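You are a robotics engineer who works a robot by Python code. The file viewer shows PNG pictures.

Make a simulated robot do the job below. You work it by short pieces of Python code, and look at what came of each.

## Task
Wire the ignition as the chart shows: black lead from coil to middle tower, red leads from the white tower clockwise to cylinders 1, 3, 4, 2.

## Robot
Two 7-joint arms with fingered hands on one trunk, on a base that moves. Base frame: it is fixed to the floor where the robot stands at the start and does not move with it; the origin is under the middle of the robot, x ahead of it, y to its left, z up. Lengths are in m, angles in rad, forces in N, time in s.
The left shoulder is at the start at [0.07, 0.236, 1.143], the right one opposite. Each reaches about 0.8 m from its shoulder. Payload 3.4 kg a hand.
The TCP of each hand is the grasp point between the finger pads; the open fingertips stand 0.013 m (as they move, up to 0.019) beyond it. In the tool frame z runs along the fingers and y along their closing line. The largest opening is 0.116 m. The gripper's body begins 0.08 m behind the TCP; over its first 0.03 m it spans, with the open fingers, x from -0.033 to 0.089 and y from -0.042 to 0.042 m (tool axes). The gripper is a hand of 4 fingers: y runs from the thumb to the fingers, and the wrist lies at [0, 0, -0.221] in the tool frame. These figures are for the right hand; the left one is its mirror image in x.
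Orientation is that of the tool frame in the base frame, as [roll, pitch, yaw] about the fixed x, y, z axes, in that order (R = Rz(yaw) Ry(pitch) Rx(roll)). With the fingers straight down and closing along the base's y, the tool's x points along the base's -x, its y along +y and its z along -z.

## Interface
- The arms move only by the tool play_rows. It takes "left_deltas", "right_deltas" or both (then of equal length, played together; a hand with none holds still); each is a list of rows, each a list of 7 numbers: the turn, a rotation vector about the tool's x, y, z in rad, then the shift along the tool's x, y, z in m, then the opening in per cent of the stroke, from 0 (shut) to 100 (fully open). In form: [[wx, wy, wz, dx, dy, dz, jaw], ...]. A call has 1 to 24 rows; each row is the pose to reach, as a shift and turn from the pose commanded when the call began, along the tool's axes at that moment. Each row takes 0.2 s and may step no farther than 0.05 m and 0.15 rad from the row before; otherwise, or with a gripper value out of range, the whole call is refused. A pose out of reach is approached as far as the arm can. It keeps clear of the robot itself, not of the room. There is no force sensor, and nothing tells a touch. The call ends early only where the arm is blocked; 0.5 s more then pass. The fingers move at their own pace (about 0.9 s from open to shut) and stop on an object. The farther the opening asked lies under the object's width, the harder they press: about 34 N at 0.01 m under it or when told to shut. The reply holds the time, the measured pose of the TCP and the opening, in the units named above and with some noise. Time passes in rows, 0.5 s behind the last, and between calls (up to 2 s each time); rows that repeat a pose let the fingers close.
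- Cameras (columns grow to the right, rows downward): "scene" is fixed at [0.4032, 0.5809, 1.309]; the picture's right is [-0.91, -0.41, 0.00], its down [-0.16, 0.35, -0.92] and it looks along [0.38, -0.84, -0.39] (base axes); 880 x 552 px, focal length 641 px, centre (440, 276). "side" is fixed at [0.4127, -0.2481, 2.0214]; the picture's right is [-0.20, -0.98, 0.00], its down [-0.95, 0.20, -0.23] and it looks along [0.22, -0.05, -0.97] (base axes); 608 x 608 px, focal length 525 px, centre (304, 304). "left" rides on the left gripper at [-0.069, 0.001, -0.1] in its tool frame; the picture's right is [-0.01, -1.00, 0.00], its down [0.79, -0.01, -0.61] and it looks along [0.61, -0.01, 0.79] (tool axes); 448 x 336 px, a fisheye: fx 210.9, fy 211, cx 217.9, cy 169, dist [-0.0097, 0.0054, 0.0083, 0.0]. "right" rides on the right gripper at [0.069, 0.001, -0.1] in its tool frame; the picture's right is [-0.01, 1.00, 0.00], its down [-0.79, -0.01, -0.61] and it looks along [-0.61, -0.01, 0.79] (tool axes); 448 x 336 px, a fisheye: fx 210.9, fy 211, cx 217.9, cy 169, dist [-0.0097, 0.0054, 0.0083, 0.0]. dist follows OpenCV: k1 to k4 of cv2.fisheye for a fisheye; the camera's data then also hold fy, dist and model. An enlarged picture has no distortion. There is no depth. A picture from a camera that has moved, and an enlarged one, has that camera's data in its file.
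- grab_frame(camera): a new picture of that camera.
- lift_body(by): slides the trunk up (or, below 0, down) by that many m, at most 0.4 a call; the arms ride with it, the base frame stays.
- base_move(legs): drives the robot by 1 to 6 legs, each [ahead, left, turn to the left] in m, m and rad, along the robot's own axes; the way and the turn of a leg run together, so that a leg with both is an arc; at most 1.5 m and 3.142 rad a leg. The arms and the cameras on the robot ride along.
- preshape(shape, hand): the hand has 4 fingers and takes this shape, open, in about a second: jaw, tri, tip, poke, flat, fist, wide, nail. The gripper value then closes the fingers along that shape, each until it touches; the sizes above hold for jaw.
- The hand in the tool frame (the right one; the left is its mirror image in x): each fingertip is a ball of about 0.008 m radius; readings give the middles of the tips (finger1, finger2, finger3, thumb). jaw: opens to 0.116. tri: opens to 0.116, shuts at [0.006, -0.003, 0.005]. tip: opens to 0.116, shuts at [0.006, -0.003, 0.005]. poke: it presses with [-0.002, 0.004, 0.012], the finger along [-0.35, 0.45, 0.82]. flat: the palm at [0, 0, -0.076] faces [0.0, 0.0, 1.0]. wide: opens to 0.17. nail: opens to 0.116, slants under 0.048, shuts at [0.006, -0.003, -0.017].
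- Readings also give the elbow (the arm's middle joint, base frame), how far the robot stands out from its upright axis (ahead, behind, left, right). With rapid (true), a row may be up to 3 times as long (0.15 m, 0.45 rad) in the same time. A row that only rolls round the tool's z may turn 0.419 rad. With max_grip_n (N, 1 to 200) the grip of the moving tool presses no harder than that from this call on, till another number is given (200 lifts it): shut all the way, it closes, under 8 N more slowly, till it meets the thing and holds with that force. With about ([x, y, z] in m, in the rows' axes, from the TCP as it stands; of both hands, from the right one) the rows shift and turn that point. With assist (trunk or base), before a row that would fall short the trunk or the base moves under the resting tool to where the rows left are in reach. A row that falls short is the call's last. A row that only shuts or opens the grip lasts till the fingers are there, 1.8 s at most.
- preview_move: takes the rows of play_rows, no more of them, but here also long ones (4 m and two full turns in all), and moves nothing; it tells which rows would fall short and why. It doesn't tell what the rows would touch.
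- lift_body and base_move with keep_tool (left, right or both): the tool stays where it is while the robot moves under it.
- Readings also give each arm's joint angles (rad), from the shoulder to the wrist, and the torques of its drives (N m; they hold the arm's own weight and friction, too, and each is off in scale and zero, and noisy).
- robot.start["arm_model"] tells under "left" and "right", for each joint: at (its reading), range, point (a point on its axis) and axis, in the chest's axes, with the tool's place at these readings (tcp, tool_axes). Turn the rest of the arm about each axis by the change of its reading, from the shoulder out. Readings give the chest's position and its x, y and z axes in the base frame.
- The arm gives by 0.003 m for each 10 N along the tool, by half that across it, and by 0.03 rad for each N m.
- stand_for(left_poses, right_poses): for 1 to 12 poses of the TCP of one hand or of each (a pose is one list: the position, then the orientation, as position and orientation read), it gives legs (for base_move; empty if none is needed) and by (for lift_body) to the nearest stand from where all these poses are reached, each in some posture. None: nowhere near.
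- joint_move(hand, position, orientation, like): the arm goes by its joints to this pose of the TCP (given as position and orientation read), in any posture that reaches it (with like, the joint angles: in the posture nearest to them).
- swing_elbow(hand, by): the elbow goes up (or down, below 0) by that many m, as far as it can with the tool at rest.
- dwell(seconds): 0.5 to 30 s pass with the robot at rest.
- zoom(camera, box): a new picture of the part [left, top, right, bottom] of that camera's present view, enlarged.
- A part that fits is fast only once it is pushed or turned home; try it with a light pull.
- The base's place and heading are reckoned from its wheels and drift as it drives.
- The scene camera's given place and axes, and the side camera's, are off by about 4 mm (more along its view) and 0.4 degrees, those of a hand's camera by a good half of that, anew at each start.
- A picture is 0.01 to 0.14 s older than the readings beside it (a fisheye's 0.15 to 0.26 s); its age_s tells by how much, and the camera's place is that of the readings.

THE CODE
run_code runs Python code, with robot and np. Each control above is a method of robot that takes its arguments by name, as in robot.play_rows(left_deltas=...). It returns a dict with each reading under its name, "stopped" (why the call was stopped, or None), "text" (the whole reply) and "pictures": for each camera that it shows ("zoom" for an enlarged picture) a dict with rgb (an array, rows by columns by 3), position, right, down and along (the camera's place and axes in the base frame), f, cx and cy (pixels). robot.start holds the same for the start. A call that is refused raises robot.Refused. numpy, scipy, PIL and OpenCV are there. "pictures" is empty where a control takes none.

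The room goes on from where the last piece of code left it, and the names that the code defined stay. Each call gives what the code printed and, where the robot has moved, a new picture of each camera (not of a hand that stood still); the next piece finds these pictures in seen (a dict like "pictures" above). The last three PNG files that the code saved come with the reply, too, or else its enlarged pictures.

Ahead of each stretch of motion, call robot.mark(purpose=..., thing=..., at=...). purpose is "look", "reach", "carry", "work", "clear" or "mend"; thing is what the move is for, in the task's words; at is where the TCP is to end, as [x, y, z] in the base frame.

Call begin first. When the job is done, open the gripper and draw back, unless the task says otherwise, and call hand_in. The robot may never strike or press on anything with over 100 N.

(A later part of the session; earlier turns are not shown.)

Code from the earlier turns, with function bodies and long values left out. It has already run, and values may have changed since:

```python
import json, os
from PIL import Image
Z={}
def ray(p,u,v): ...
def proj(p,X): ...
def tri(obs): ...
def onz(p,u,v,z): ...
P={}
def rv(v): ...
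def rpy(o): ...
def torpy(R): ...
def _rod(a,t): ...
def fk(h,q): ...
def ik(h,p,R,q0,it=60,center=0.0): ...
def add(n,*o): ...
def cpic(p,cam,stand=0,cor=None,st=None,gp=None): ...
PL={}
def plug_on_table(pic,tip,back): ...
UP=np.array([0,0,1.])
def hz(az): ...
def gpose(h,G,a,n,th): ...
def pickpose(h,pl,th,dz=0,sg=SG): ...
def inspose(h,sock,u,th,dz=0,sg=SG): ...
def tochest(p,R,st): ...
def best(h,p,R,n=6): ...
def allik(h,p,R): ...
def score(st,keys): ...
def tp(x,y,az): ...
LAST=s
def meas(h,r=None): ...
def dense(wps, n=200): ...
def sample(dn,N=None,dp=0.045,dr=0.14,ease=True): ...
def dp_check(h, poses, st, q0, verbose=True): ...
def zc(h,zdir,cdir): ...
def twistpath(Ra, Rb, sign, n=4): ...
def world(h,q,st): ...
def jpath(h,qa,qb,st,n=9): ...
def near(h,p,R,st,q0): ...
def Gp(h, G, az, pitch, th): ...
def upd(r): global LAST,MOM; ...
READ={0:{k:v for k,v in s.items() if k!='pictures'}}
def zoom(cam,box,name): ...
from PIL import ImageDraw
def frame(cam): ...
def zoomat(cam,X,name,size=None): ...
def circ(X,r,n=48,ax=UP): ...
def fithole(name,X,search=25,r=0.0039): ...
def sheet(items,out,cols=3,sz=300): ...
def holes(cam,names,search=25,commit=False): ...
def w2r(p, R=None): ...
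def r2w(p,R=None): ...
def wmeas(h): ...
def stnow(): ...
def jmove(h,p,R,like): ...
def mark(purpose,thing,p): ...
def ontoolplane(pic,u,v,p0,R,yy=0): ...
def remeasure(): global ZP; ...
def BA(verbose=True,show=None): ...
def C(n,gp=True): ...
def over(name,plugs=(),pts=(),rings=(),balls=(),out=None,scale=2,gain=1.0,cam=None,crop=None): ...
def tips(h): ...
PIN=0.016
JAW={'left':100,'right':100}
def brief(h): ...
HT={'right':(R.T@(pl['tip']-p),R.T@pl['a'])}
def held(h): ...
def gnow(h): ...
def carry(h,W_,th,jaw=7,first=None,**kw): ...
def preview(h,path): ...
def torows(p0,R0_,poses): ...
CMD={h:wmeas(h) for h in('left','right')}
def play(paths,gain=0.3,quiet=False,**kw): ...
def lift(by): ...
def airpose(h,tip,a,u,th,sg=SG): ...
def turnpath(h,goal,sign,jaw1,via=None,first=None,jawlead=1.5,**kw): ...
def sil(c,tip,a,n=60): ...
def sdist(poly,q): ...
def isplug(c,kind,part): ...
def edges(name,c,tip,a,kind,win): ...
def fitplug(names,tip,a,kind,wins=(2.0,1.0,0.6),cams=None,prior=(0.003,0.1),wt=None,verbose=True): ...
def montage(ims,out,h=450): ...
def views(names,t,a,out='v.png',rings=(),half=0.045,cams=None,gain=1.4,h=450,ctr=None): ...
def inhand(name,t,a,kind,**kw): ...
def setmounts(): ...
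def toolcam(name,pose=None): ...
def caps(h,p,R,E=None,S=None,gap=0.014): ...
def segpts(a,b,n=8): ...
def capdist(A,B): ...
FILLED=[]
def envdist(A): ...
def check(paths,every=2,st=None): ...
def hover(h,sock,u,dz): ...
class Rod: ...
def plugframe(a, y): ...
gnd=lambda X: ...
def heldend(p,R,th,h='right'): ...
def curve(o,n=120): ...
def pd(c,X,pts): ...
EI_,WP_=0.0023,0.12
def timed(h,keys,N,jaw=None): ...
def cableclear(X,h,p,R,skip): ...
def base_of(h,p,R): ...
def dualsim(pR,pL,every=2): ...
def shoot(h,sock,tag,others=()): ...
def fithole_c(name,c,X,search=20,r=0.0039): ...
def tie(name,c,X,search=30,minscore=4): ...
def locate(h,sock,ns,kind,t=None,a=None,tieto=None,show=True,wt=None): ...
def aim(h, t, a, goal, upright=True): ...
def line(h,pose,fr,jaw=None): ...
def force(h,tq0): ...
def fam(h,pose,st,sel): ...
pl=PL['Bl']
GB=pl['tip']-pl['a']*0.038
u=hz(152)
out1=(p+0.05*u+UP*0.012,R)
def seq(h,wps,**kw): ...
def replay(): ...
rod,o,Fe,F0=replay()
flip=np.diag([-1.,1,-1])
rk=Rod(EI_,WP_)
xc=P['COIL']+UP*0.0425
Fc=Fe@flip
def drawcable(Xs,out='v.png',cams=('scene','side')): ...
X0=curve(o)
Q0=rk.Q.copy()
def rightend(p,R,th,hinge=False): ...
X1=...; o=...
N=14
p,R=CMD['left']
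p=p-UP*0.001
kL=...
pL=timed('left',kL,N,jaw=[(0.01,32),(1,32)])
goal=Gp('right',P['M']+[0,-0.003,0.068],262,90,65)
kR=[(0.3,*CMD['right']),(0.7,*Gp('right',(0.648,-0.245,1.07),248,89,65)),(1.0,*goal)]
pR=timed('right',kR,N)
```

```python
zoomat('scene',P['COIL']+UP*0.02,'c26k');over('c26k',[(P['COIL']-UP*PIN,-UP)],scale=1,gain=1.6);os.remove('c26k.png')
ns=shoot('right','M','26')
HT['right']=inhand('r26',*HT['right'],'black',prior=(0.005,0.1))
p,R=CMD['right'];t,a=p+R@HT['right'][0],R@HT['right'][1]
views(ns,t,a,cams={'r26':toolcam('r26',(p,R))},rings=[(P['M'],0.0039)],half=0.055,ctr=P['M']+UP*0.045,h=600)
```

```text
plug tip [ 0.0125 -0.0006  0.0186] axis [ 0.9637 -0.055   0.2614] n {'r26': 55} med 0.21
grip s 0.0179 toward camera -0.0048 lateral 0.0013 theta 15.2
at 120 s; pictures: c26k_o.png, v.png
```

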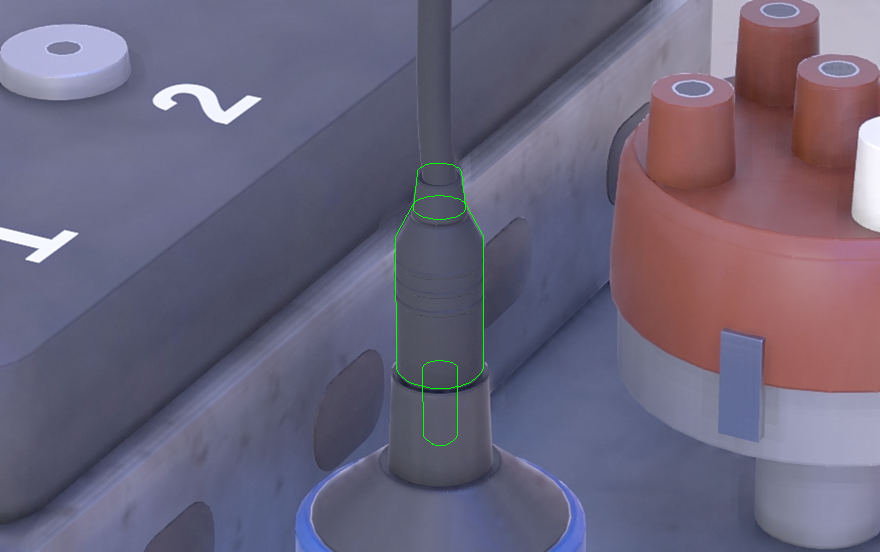

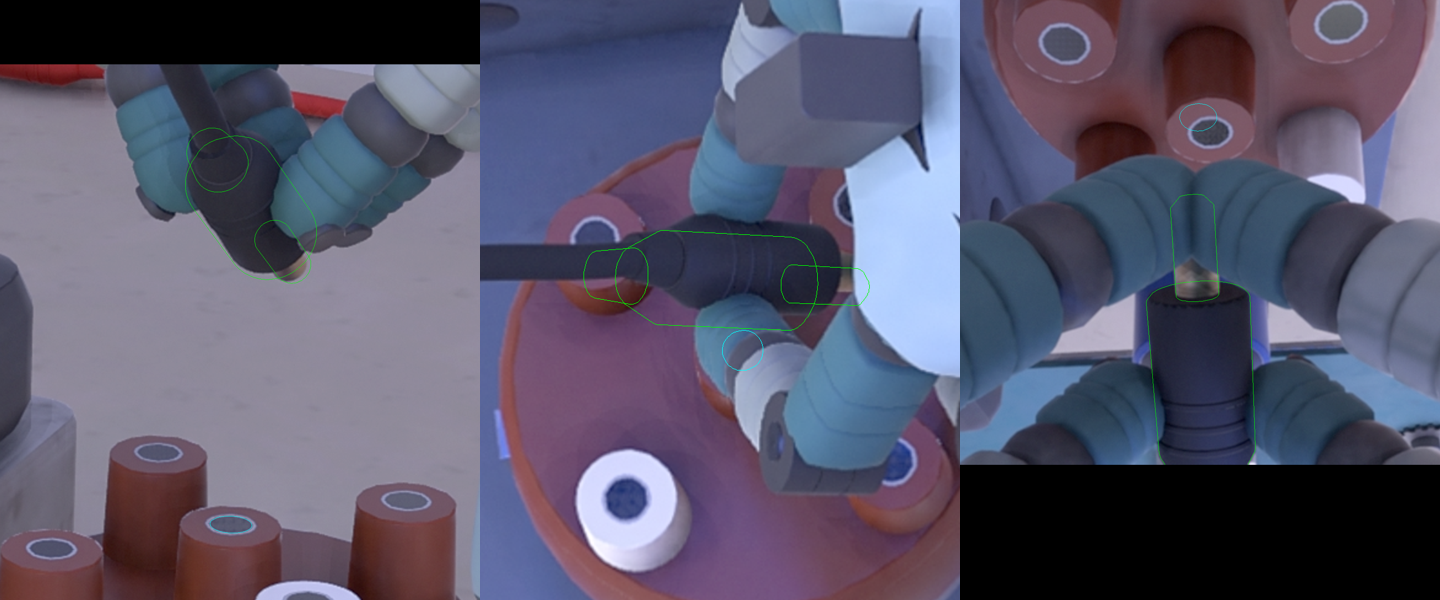

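```python
p,R=CMD['right']
mark('mend','black lead',p)
r=play({'right':[(p,R,7)]*5},max_grip_n=3)
ns=shoot('right','M','27')
for th in (25,45,65):
    G,a=heldend(np.zeros(3),np.eye(3),th);n_=np.cross([0,1,0],a);inhand('r27',G+a*0.035-0.003*n_+[0,0.001,0],a,'black',prior=(0.005,0.3))
views(ns,t,a=CMD['right'][1]@HT['right'][1],cams={'r27':toolcam('r27',(p,R))},rings=[(P['M'],0.0039)],half=0.055,ctr=P['M']+UP*0.045,h=600)
```

```text
err [ 0.001  -0.0007 -0.0002] [-0.001  -0.0002  0.0001]
right t 121.1 p [ 0.6531 -0.2155  1.0118] rpy [-3.141  0.435 -1.71 ] gap 0.0143 q [ 1.644  0.374 -1.765  1.815  1.59  -0.958 -1.562] tq [15.03, -0.15, 8.55, -0.26, -0.01, 0.45, 0.06] chest z 1.2529
  tips [[0.0192, 0.0093, 0.0029], [-0.019, 0.0152, 0.0045], [-0.0192, -0.015, 0.0042], [0.019, -0.0111, 0.0024]]
plug tip [ 0.0095 -0.0023  0.0262] axis [ 0.8895 -0.1032  0.4451] n {'r27': 103} med 0.37
grip s 0.019 toward camera -0.0062 lateral 0.0013 theta 26.6
plug tip [ 0.0068 -0.0022  0.0307] axis [ 0.7996 -0.1004  0.5921] n {'r27': 104} med 0.35
grip s 0.02 toward camera -0.0053 lateral 0.0014 theta 36.5
plug tip [ 0.0092 -0.0023  0.0268] axis [ 0.88   -0.1033  0.4636] n {'r27': 104} med 0.35
grip s 0.0192 toward camera -0.0061 lateral 0.0013 theta 27.8
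at 122 s; pictures: scene, side, v.png
```

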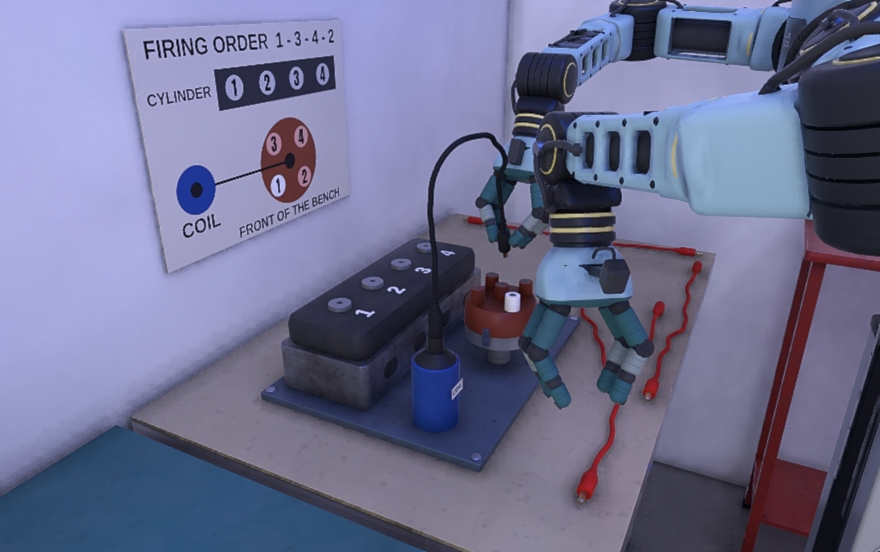

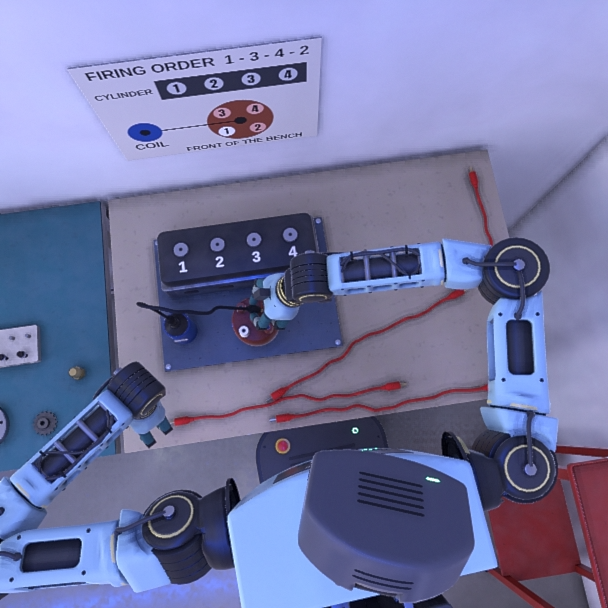

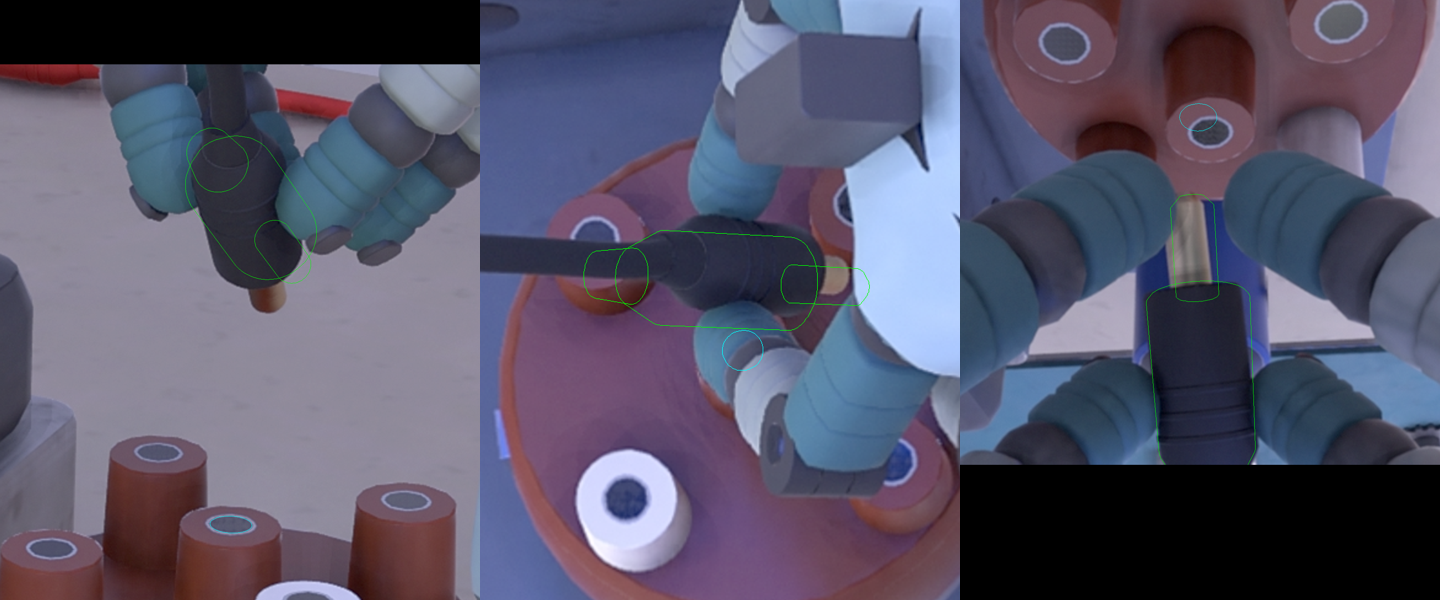

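```python
def multi(h,sock,ns,kind,ths=(35,50,65),s0=0.035):
    p,R=CMD[h];c,sh=tie(ns[2],toolcam(ns[2],(p,R)),P[sock]);cams={ns[0]:C(ns[0]),ns[1]:C(ns[1]),ns[2]:c};out=[]
    for th in ths:
        G,a=heldend(p+sh,R,th,h);t,a=fitplug(ns,G+a*s0,a,kind,cams=cams,wins=(3,2,1.2,0.7),prior=(0.004,0.3));out.append((t,a))
        print('  theta',np.degrees(np.arcsin(a@R[:,2])).round(1))
    return out,cams
ns=shoot('right','M','28');out,cams=multi('right','M',ns,'black')
views(ns,*out[1],cams=cams,rings=[(P['M'],0.0039)],half=0.055,ctr=P['M']+UP*0.045,h=600)
```

```text
r28 hole score 7.8 shift [ 0.0019 -0.0023 -0.0022]
plug tip [ 0.6597 -0.2047  0.9772] axis [ 0.0976 -0.2613 -0.9603] n {'c28': 114, 's28': 48, 'r28': 91} med 0.59
  theta 50.1
plug tip [ 0.6597 -0.2047  0.9772] axis [ 0.0977 -0.2607 -0.9605] n {'c28': 114, 's28': 48, 'r28': 91} med 0.58
  theta 50.1
plug tip [ 0.6597 -0.2047  0.9771] axis [ 0.0977 -0.2608 -0.9604] n {'c28': 114, 's28': 48, 'r28': 91} med 0.59
  theta 50.1
at 124 s; pictures: v.png
```

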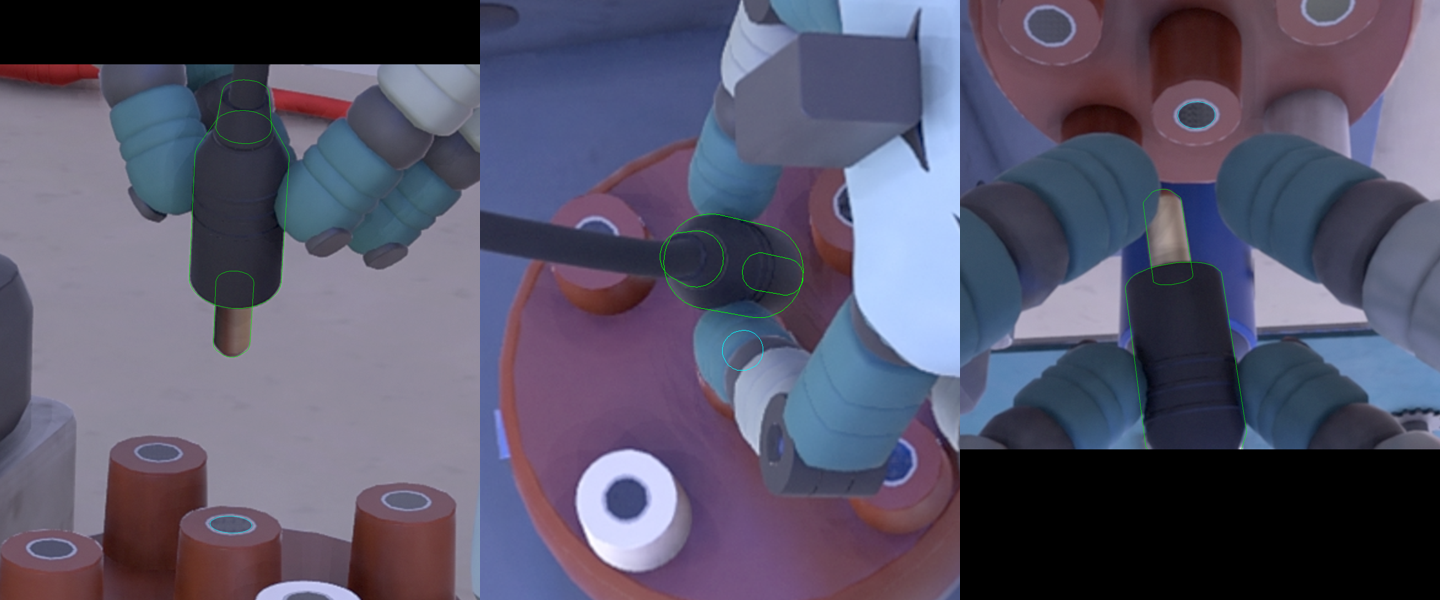

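```python
ns=shoot('right','M','29');out,cams=multi('right','M',ns,'black',ths=(55,))
t,a=out[0];p,R=CMD['right'];print(inhand('r29',R.T@(t-p-[0.0019,-0.0023,-0.0022]),R.T@a,'black',prior=(0.003,0.01)))
views(ns,*out[0],cams=cams,rings=[(P['M'],0.0039)],half=0.055,ctr=P['M']+UP*0.045,h=600)
```

```text
r29 hole score 7.7 shift [ 0.0019 -0.0023 -0.0022]
plug tip [ 0.6602 -0.2016  0.9761] axis [ 0.1066 -0.196  -0.9748] n {'c29': 120, 's29': 57, 'r29': 92} med 0.51
  theta 53.9
plug tip [-0.0021 -0.0036  0.04  ] axis [ 0.5762 -0.132   0.8066] n {'r29': 100} med 0.3
grip s 0.0224 toward camera -0.0066 lateral 0.0015 theta 54.5
(array([-0.0021, -0.0036,  0.04  ]), array([ 0.5762, -0.132 ,  0.8066]))
at 127 s; pictures: v.png
```

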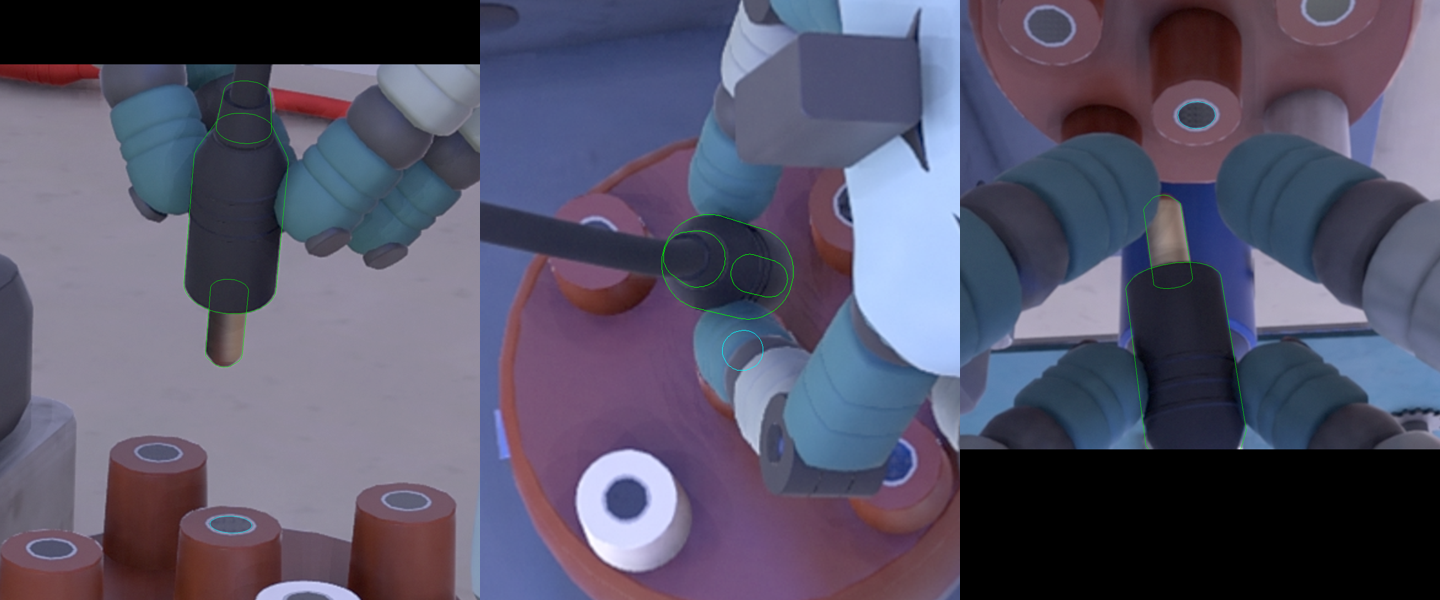

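```python
p,R=CMD['right']
r=play({'right':[(p,R,0)]*3},max_grip_n=200)
ns=shoot('right','M','30');t,a=locate('right','M',ns,'black',t=t-[0.0019,-0.0023,-0.0022],a=a)
print(inhand('r30',R.T@(t-p-[0.0019,-0.0023,-0.0022]),R.T@a,'black',prior=(0.003,0.01)))
```

```text
err [ 0.0007 -0.0005 -0.0001] [-0.0007 -0.0002 -0.0019]
right t 134.7 p [ 0.6531 -0.2155  1.0118] rpy [-3.141  0.435 -1.712] gap 0.0131 q [ 1.644  0.374 -1.765  1.815  1.59  -0.958 -1.562] tq [14.94, 0.01, 8.48, -0.11, 0.01, 0.42, 0.06] chest z 1.2529
  tips [[0.0186, 0.0027, -0.0007], [-0.0184, 0.0121, 0.0029], [-0.0191, -0.0122, 0.0034], [0.0184, -0.0063, 0.0001]]
r30 hole score 7.8 shift [ 0.0017 -0.0022 -0.0021]
plug tip [ 0.6588 -0.1995  0.9764] axis [ 0.0622 -0.1755 -0.9825] n {'c30': 118, 's30': 49, 'r30': 50} med 0.42
tip - hole (mm) [ 4.4 -7.1 28.9] tilt deg [  3.6 -10.1]
plug tip [-0.0042 -0.0019  0.0408] axis [ 0.5637 -0.0837  0.8217] n {'r30': 52} med 0.05
grip s 0.0219 toward camera -0.008 lateral 0.0013 theta 55.5
(array([-0.0042, -0.0019,  0.0408]), array([ 0.5637, -0.0837,  0.8217]))
at 135 s; pictures: scene, side, v.png
```

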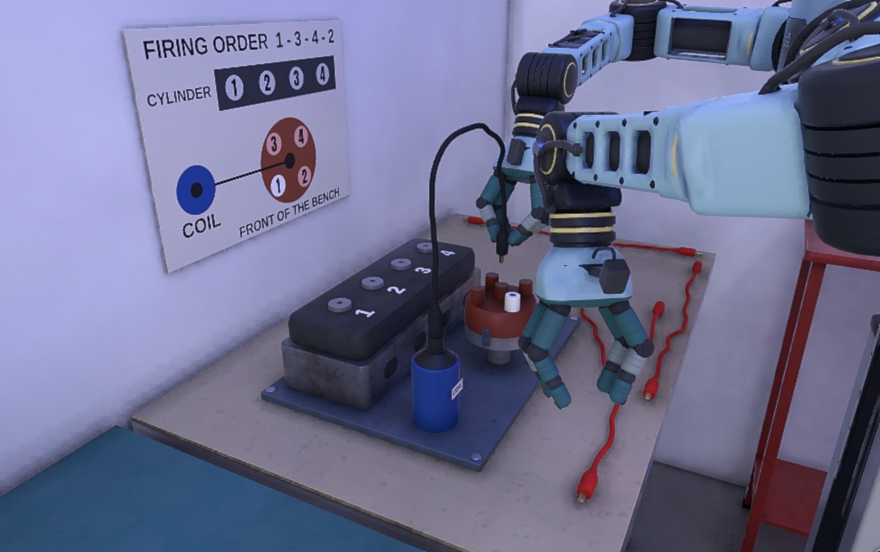

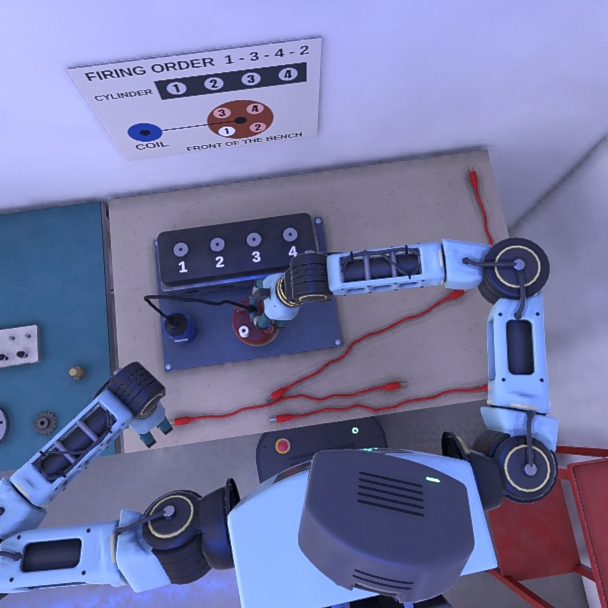

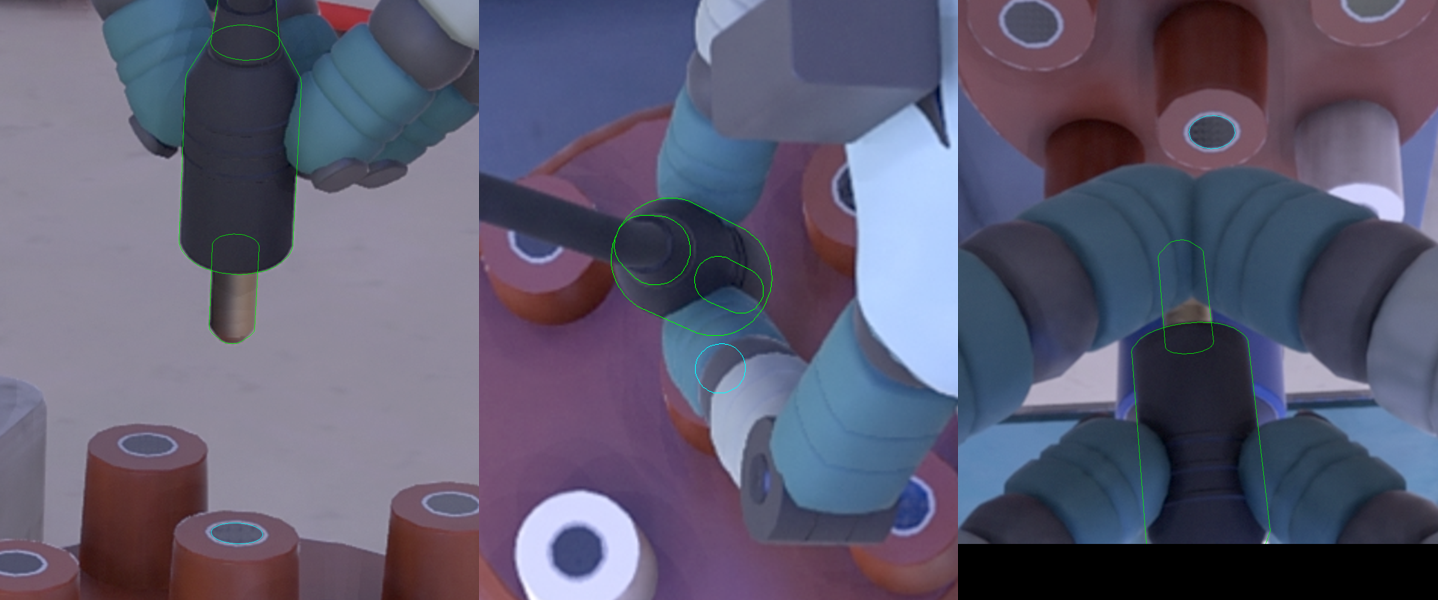

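```python
sh0=np.array([0.0017,-0.0022,-0.0021])
ns=shoot('right','M','31');t,a=locate('right','M',ns,'black',t=t-sh0,a=a,show=False)
g=aim('right',t,a,P['M']+UP*0.003)
print(envdist(caps('right',g[0]-UP*0.019,g[1])))
mark('carry','black lead',g[0])
r=play({'right':line('right',g,[0.3,0.7,1,1])},gain=0)
ns=shoot('right','M','32');t,a=locate('right','M',['c32','s32'],'black')
def press(h,sock,t,a,depth=0.0257,thing='lead'):
    g=aim(h,t,a,np.r_[P[sock][:2],t[2]],upright=False);z0=t[2]-P[sock][2];p,R=g
    zs=[min(0.0005,z0-0.001),z0+0.001,z0+0.005,z0+0.0095,z0+0.014,z0+0.0185,z0+0.0225,z0+depth,z0+depth]
    mark('work',thing,p-UP*(z0+0.016));tq=np.array(LAST[h+'_joint torques'])
    r=play({h:[(p-UP*z,R,JAW[h]) for z in zs]},gain=0);print('force on hand',force(h,tq));return tq
if np.linalg.norm((t-P['M'])[:2])<0.002 and 0.001<t[2]-P['M'][2]<0.005 and np.linalg.norm(a[:2])<0.07:
    tq0=press('right','M',t,a,thing='black lead')
    ns=shoot('right','M','33');views(ns,P['M']-UP*PIN,-UP,cams={'r33':toolcam('r33',(wmeas('right')[0]+sh0,wmeas('right')[1]))},out='v2.png',h=600,gain=1.7)
```

```text
r31 hole score 8.0 shift [ 0.0017 -0.0022 -0.0021]
plug tip [ 0.6587 -0.1995  0.9764] axis [ 0.0622 -0.1758 -0.9825] n {'c31': 118, 's31': 48, 'r31': 49} med 0.46
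tip - hole (mm) [ 4.4 -7.1 28.9] tilt deg [  3.6 -10.1]
(-0.0017, 'tip', 'T2')
err [-0.0001  0.001  -0.0002] [ 0.0012 -0.0006  0.0024]
right t 139.1 p [ 0.6502 -0.2131  0.9828] rpy [ 3.038  0.601 -1.76 ] gap 0.0131 q [ 1.491  0.469 -1.761  1.813  1.6   -0.775 -1.693] tq [14.55, -0.04, 8.49, 0.77, 0.11, 0.61, 0.04] chest z 1.2548
  tips [[0.0186, 0.0027, -0.0007], [-0.0184, 0.0121, 0.0029], [-0.0191, -0.0122, 0.0034], [0.0184, -0.0063, 0.0001]]
plug tip [ 0.655  -0.1925  0.9508] axis [ 0.008  -0.0183 -0.9998] n {'c32': 122, 's32': 50} med 0.45
tip - hole (mm) [ 0.7 -0.   3.3] tilt deg [ 0.5 -1.1]
err [0.0008 0.0013 0.0077] [ 0.0163 -0.0069  0.0021]
right t 141.6 p [ 0.6505 -0.2128  0.9617] rpy [ 3.042  0.617 -1.758] gap 0.0134 q [ 1.44   0.468 -1.778  1.791  1.562 -0.731 -1.716] tq [5.93, 0.28, -1.59, -0.08, -0.26, -1.9, 0.03] chest z 1.2558
  tips [[0.0186, 0.0027, -0.0007], [-0.0184, 0.0121, 0.0029], [-0.0191, -0.0122, 0.0034], [0.0184, -0.0063, 0.0001]]
force on hand [ 1.3153 -0.9737 23.3159]
at 142 s; pictures: scene, right, side, v.png, v2.png
```

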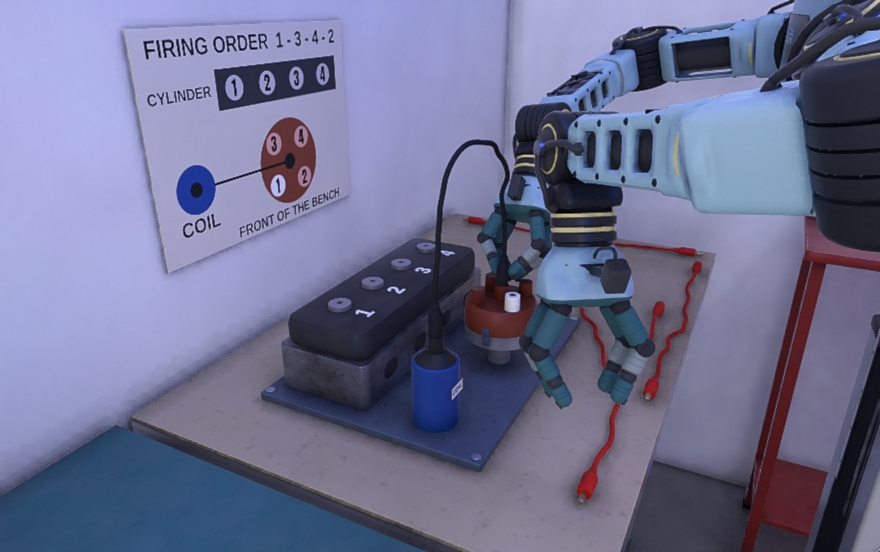

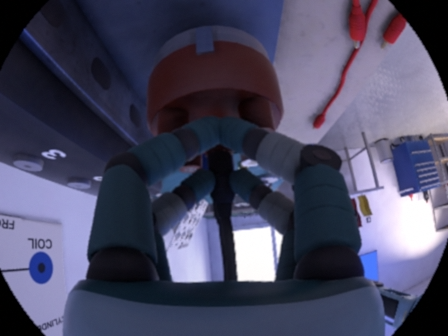

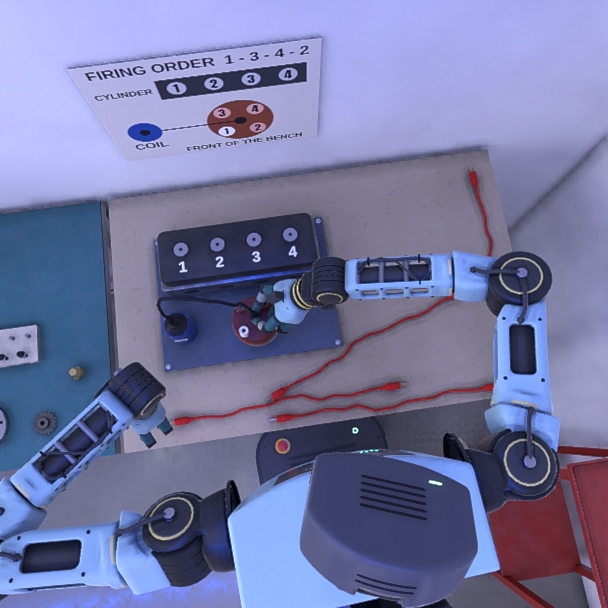

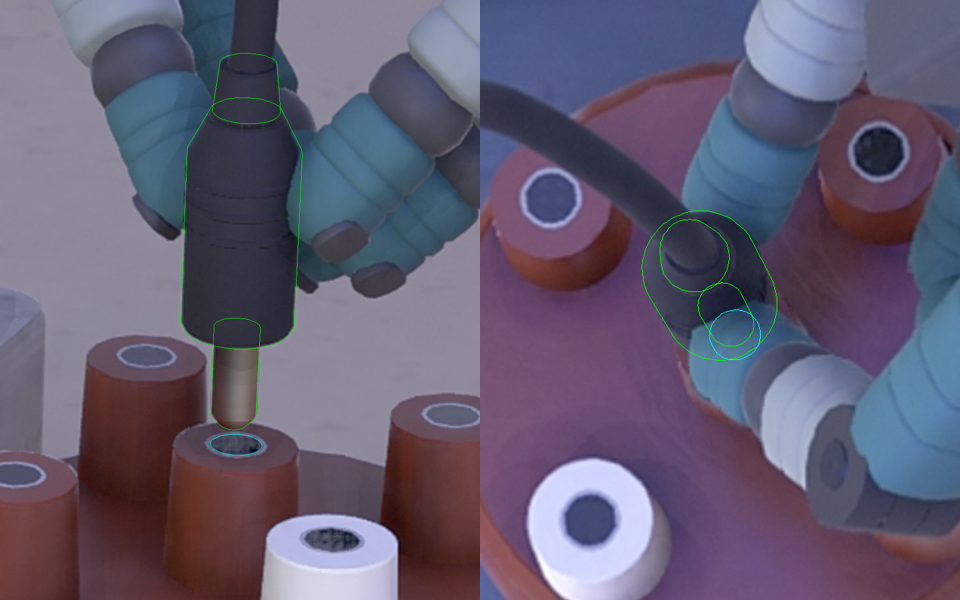

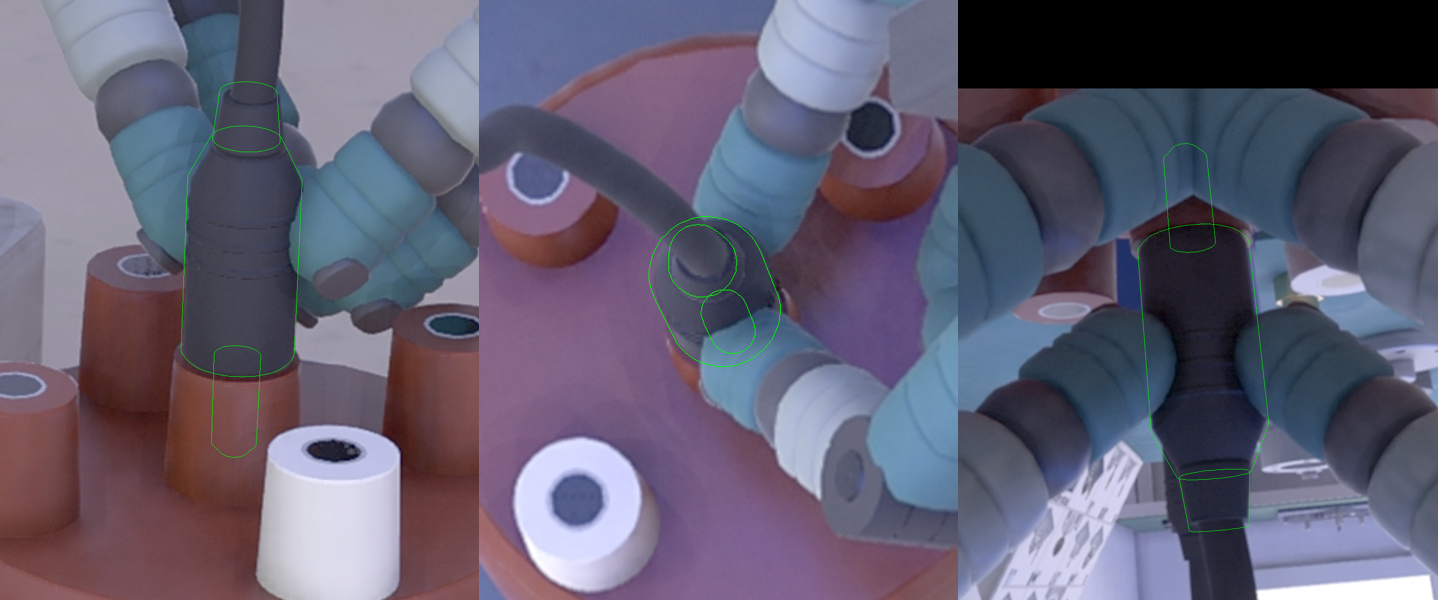

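```python
FILLED[:]=['COIL','M']
def fit_table(key,pics):
    pl=PL[key];t,a=fitplug(pics,pl['tip'],pl['a'],'red',wins=(3,1.5,0.8));print(key,t-pl['tip'],np.degrees(np.arctan2(a[1],a[0])).round(1),round(pl['az'],1));return t,a
for k in('Bl','Br'):
    X=PL[k]['tip']-0.03*PL[k]['a'];zoomat('side',X,'s34'+k);zoomat('scene',X,'c34'+k);os.remove('s34'+k+'.png');os.remove('c34'+k+'.png')
    t,a=fit_table(k,['s34'+k,'c34'+k]);views(['s34'+k,'c34'+k],t,a,out=k+'.png',h=350)
ZP=0.8265
p,R=CMD['right'];ur=hz(262);p1=p+UP*0.0085
for thR in (45,):
    pk=pickpose('right',PL['Br'],thR)
    wps=[(p1+0.03*ur+UP*0.015,R,25),(*Gp('right',(0.60,-0.33,0.98),265,65,thR),30),(*Gp('right',(0.49,-0.44,0.91),267,15,thR),30),(pk[0]+UP*0.04,pk[1],30),(*pk,30)]
    pR=seq('right',wps)
    pkL=pickpose('left',PL['Bl'],68);pL=seq('left',[(*Gp('left',(0.485,0.02,0.92),100,18,68),30),(pkL[0]+UP*0.04,pkL[1],30),(*pkL,30)],N=len(pR))
    check({'left':pL,'right':pR})
    print(robot.preview_move(left_deltas=torows(*CMD['left'],pL),right_deltas=torows(*CMD['right'],pR))['text'])
```

```text
plug tip [0.4829 0.0454 0.8267] axis [0.0427 0.999  0.0094] n {'s34Bl': 117, 'c34Bl': 100} med 0.51
Bl [0.     0.     0.0002] 87.6 87.8
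plug tip [ 0.4616 -0.4959  0.8256] axis [-0.0386 -0.9992 -0.0142] n {'s34Br': 131, 'c34Br': 75} med 0.37
Br [ 0.0003  0.0007 -0.0009] -92.2 -92.5
0 l [0.49 0.05 0.97] (0.0, 0.07) (0.1316, 'prox', 'coilbody') r [ 0.65 -0.23  0.97] (0.68, 0.05) (0.0072, 'tip', 'plugM') arms (0.207, 'box', 'prox') span 0.33
2 l [0.49 0.05 0.97] (0.03, 0.29) (0.1212, 'prox', 'coilbody') r [ 0.62 -0.31  0.98] (0.45, 0.12) (0.065, 'tip', 'cap') arms (0.218, 'wrist', 'box') span 0.38
4 l [0.48 0.04 0.96] (0.02, 0.24) (0.1107, 'prox', 'coilbody') r [ 0.58 -0.37  0.98] (0.27, 0.14) (0.1171, 'tip', 'cap') arms (0.199, 'wrist', 'box') span 0.42
6 l [0.48 0.03 0.94] (0.08, 0.12) (0.1005, 'tip', 'table') r [ 0.55 -0.41  0.96] (0.2, 0.09) (0.1216, 'tip', 'plate') arms (0.166, 'wrist', 'wrist') span 0.45
8 l [0.48 0.02 0.93] (0.13, 0.12) (0.0832, 'tip', 'table') r [ 0.51 -0.44  0.94] (0.2, 0.11) (0.1068, 'tip', 'table') arms (0.11, 'wrist', 'wrist') span 0.46
10 l [0.48 0.01 0.9 ] (0.09, 0.11) (0.058, 'tip', 'table') r [ 0.48 -0.46  0.92] (0.28, 0.12) (0.077, 'tip', 'table') arms (0.058, 'wrist', 'wrist') span 0.47
12 l [0.48 0.01 0.86] (0.08, 0.11) (0.0129, 'tip', 'table') r [ 0.46 -0.47  0.86] (0.23, 0.14) (0.0196, 'tip', 'table') arms (0.017, 'wrist', 'wrist') span 0.48
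13 l [0.48 0.01 0.85] (0.08, 0.05) (-0.0001, 'tip', 'table') r [ 0.46 -0.47  0.84] (0.22, 0.06) (0.0002, 'tip', 'table') arms (0.013, 'wrist', 'wrist') span 0.48
left [ 1.27  0.24 -2.48  1.84  1.26 -1.92 -1.23] [ 0.55 -0.01  1.15]
right [ 1.41  0.08 -2.35  1.95  1.44 -1.63 -1.11] [ 0.56 -0.53  1.19]
every row is in reach
left fingertips at the last pose, as now bent (base frame): [[0.459, 0.017, 0.863], [0.458, 0.004, 0.827], [0.512, 0.002, 0.827], [0.511, 0.015, 0.863]]
right fingertips at the last pose, as now bent (base frame): [[0.461, -0.486, 0.857], [0.453, -0.461, 0.828], [0.477, -0.462, 0.828], [0.47, -0.486, 0.857]]
at 149 s; pictures: scene, side, Bl.png, Br.png
```

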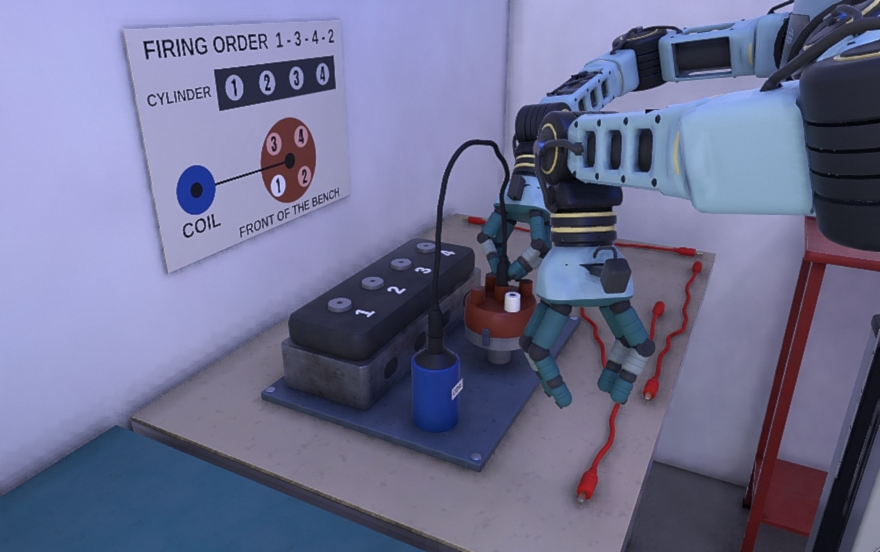

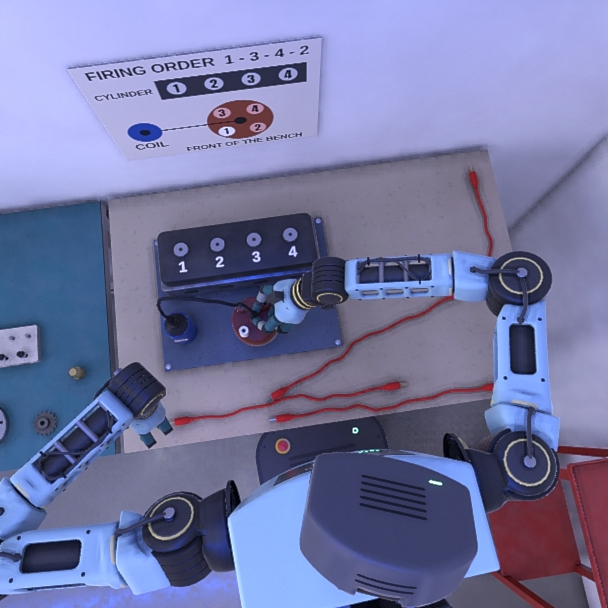

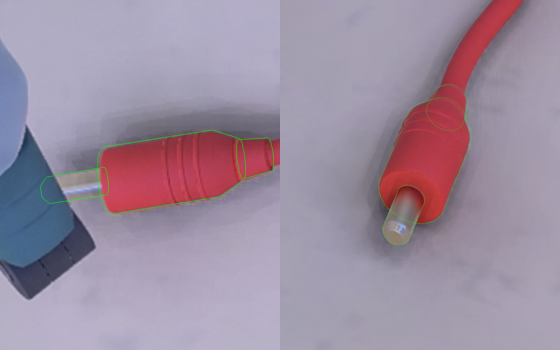

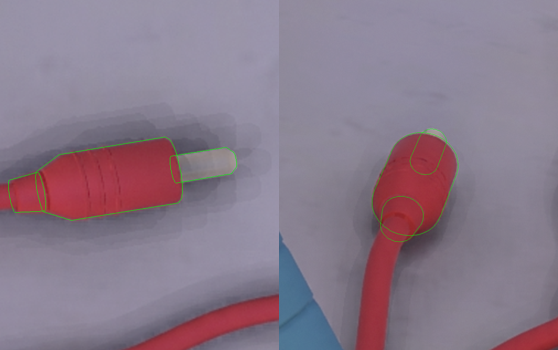

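```python
p,R=CMD['right'];p1=p+UP*0.0085
mark('work','black lead',p1)
r=play({'right':[(p+UP*0.005,R,0),(p+UP*0.009,R,0),(p+UP*0.0098,R,0)]},gain=0);print('force',force('right',tq0))
zoomat('scene',P['M']+UP*0.02,'c35');t,a=fitplug(['c35'],P['M']-UP*PIN,-UP,'black',prior=(0.001,0.03));print((t-P['M'])*1000);os.remove('c35.png')
if t[2]-P['M'][2]<-0.0148:
    thR,thL=43,67
    pkR=pickpose('right',PL['Br'],thR,dz=0.0005);pkL=pickpose('left',PL['Bl'],thL,dz=0.0005)
    head=[(p1+UP*0.0005,R,15),(p1+0.003*ur+UP*0.002,R,16)]
    wps=[(*head[-1][:2],16),(p1+0.03*ur+UP*0.017,R,22),(*Gp('right',(0.60,-0.33,0.98),265,65,thR),25),(*Gp('right',(0.49,-0.44,0.905),267,15,thR),25),(pkR[0]+UP*0.04,pkR[1],25),(pkR[0]+UP*0.014,pkR[1],25)]
    pR=head+sample(dense(wps))
    pL=seq('left',[(*Gp('left',(0.485,0.02,0.92),100,18,thL),28),(pkL[0]+UP*0.04,pkL[1],28),(pkL[0]+UP*0.014,pkL[1],28)],N=len(pR))
    mark('reach','red lead',pkR[0])
    r=play({'left':pL,'right':pR})
```

```text
err [ 0.0001  0.0011 -0.0001] [ 0.0009 -0.0022  0.0002]
right t 149.5 p [ 0.6498 -0.213   0.9637] rpy [ 3.04   0.601 -1.761] gap 0.0132 q [ 1.449  0.466 -1.775  1.798  1.562 -0.749 -1.7  ] tq [15.5, -1.23, 8.76, 1.36, 0.19, 0.59, 0.04] chest z 1.2559
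  tips [[0.0186, 0.0027, -0.0007], [-0.0184, 0.0121, 0.0029], [-0.0191, -0.0122, 0.0034], [0.0184, -0.0063, 0.0001]]
force [ 0.909  -1.0311 -1.5423]
plug tip [ 0.655  -0.1939  0.9309] axis [ 0.0234 -0.0473 -0.9986] n {'c35': 88} med 0.25
[  0.6883  -1.5021 -16.6454]
err [-0.0002 -0.0003  0.0008] [ 0.0026 -0.0003 -0.0008]
left t 153.3 p [0.4814 0.0099 0.8612] rpy [-3.141  1.172 -1.609] gap 0.0322 q [ 1.29   0.319 -2.431  1.941  1.232 -1.984 -1.222] tq [9.93, -0.14, 2.8, 2.07, 0.11, -0.79, -0.04] chest z 1.2515
  tips [[-0.0193, 0.0249, 0.0057], [0.019, 0.0234, 0.0045], [0.0193, -0.0246, 0.0054], [-0.019, -0.024, 0.0053]]
err [-0.0021  0.0006 -0.0007] [ 0.0025 -0.0004  0.001 ]
right t 153.3 p [ 0.4604 -0.4686  0.8569] rpy [-3.1412 -0.748  -1.613 ] gap 0.0292 q [ 1.438  0.138 -2.297  2.039  1.433 -1.653 -1.084] tq [11.51, -0.3, 4.92, 2.03, 0.17, -0.42, 0.01] chest z 1.2515
  tips [[0.0185, 0.0218, 0.0049], [-0.0192, 0.0227, 0.0056], [-0.0189, -0.0223, 0.0055], [0.019, -0.0224, 0.004]]
at 153 s; pictures: scene, right, left, side, 343_zoom.png
```

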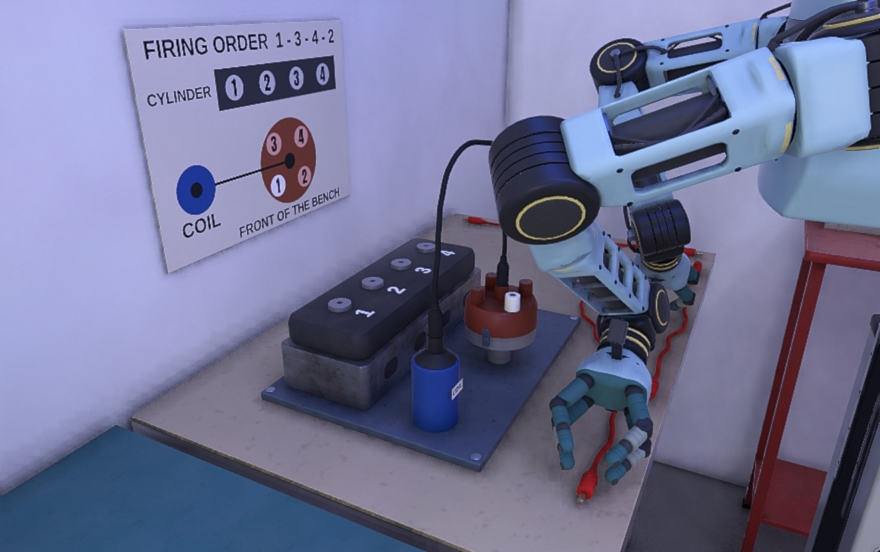

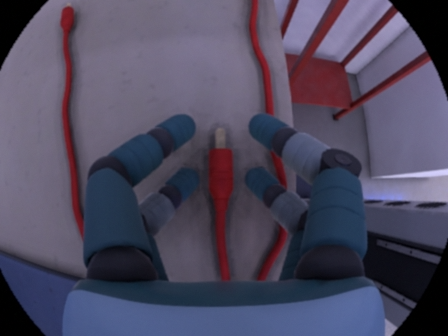

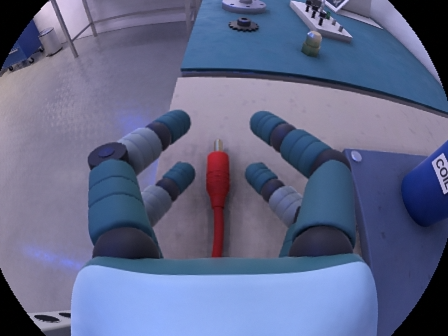

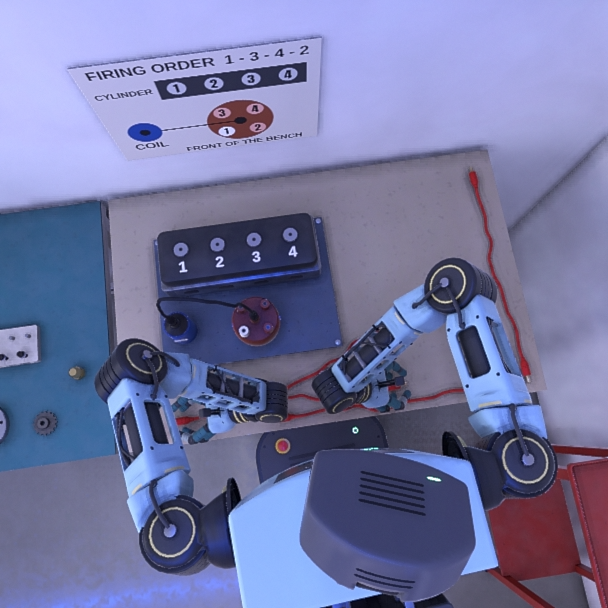

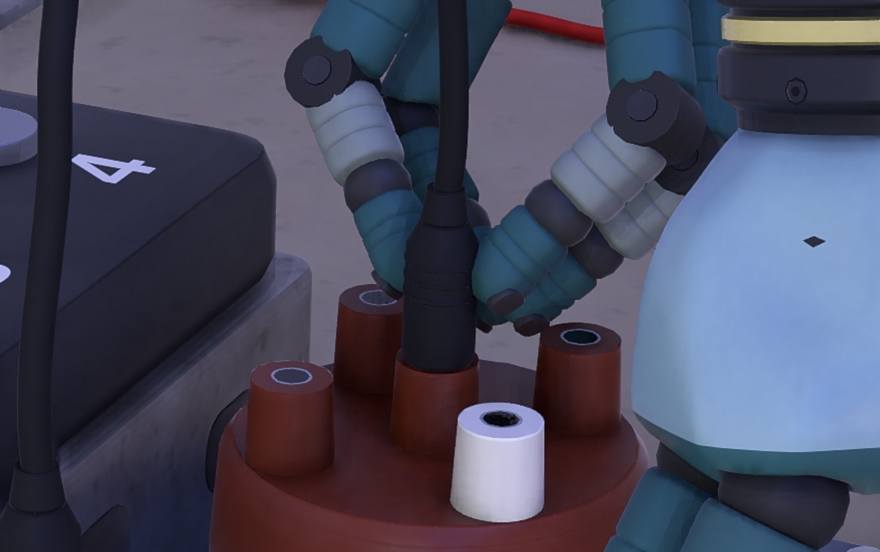

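```python
import inspect
from PIL import Image
for c in ['scene','side']:
    n=frame(c);Image.fromarray(Z[n]['rgb']).resize((Z[n]['rgb'].shape[1]*3//2,Z[n]['rgb'].shape[0]*3//2)).save(c+'_now.png')
a=frame('left');b=frame('right')
Image.fromarray(np.hstack([Z[a]['rgb'],Z[b]['rgb']])).resize((1792,672)).save('hands_now.png')
print(CMD,pkL,pkR,PL)
```

```text
{'left': (array([0.4815, 0.0102, 0.8607]), array([[-0.0148, -0.9993,  0.0352],
       [-0.3897,  0.0382,  0.9201],
       [-0.9208, -0.0001, -0.39  ]])), 'right': (array([ 0.4619, -0.469 ,  0.8574]), array([[-0.0312, -0.9991, -0.0289],
       [-0.7312,  0.0426, -0.6808],
       [ 0.6815, -0.0001, -0.7319]]))} (array([0.4816, 0.0103, 0.8464]), array([[-0.0148, -0.9993,  0.0349],
       [-0.3904,  0.0379,  0.9198],
       [-0.9205,  0.    , -0.3907]])) (array([ 0.4625, -0.4691,  0.8436]), array([[-0.0313, -0.9991, -0.0292],
       [-0.7307,  0.0428, -0.6814],
       [ 0.682 , -0.    , -0.7314]])) {'Kf': {'tip': array([ 0.9872, -0.6569,  0.8265]), 'a': array([ 0.9975, -0.0711,  0.    ]), 'L': np.float64(0.05927651431453809), 'az': np.float64(-4.077946540380872)}, 'Df': {'tip': array([ 0.9508, -0.7824,  0.8265]), 'a': array([ 0.9994, -0.0336,  0.    ]), 'L': np.float64(0.0580573343501797), 'az': np.float64(-1.9256125488645048)}, 'Kn': {'tip': array([ 0.4481, -0.6063,  0.8265]), 'a': array([-0.9947,  0.1031,  0.    ]), 'L': np.float64(0.057800151602047364), 'az': np.float64(174.08273525599085)}, 'Dn': {'tip': array([ 0.4096, -0.7681,  0.8265]), 'a': array([-0.9998,  0.0219,  0.    ]), 'L': np.float64(0.05757541255837015), 'az': np.float64(178.74712953507694)}, 'Ar': {'tip': array([ 0.5112, -0.7084,  0.8265]), 'a': array([-0.1134, -0.9935, -0.    ]), 'L': np.float64(0.05725934315842187), 'az': np.float64(-96.51147219143073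)}, 'Cr': {'tip': array([ 0.4141, -0.718 ,  0.8265]), 'a': array([-0.0692, -0.9976,  0.    ]), 'L': np.float64(0.05902699932825545), 'az': np.float64(-93.96813682162521)}, 'Al': {'tip': array([ 0.5281, -0.1671,  0.8265]), 'a': array([0.015 , 0.9999, 0.    ]), 'L': np.float64(0.05804128283336725), 'az': np.float64(89.14041802591261)}, 'Cl': {'tip': array([ 0.4451, -0.1768,  0.8265]), 'a': array([0.0641, 0.9979, 0.    ]), 'L': np.float64(0.05787256148699889), 'az': np.float64(86.32613977633824)}, 'Br': {'tip': array([ 0.4613, -0.4966,  0.8265]), 'a': array([-0.0428, -0.9991,  0.    ]), 'L': np.float64(0.058584736572968026), 'az': np.float64(-92.45558474010795)}, 'Bl': {'tip': array([0.4829, 0.0454, 0.8265]), 'a': array([0.0379, 0.9993, 0.    ]), 'L': np.float64(0.05885177856670554), 'az': np.float64(87.82599052879519)}}
at 153 s; pictures: scene_now.png, side_now.png, hands_now.png
```

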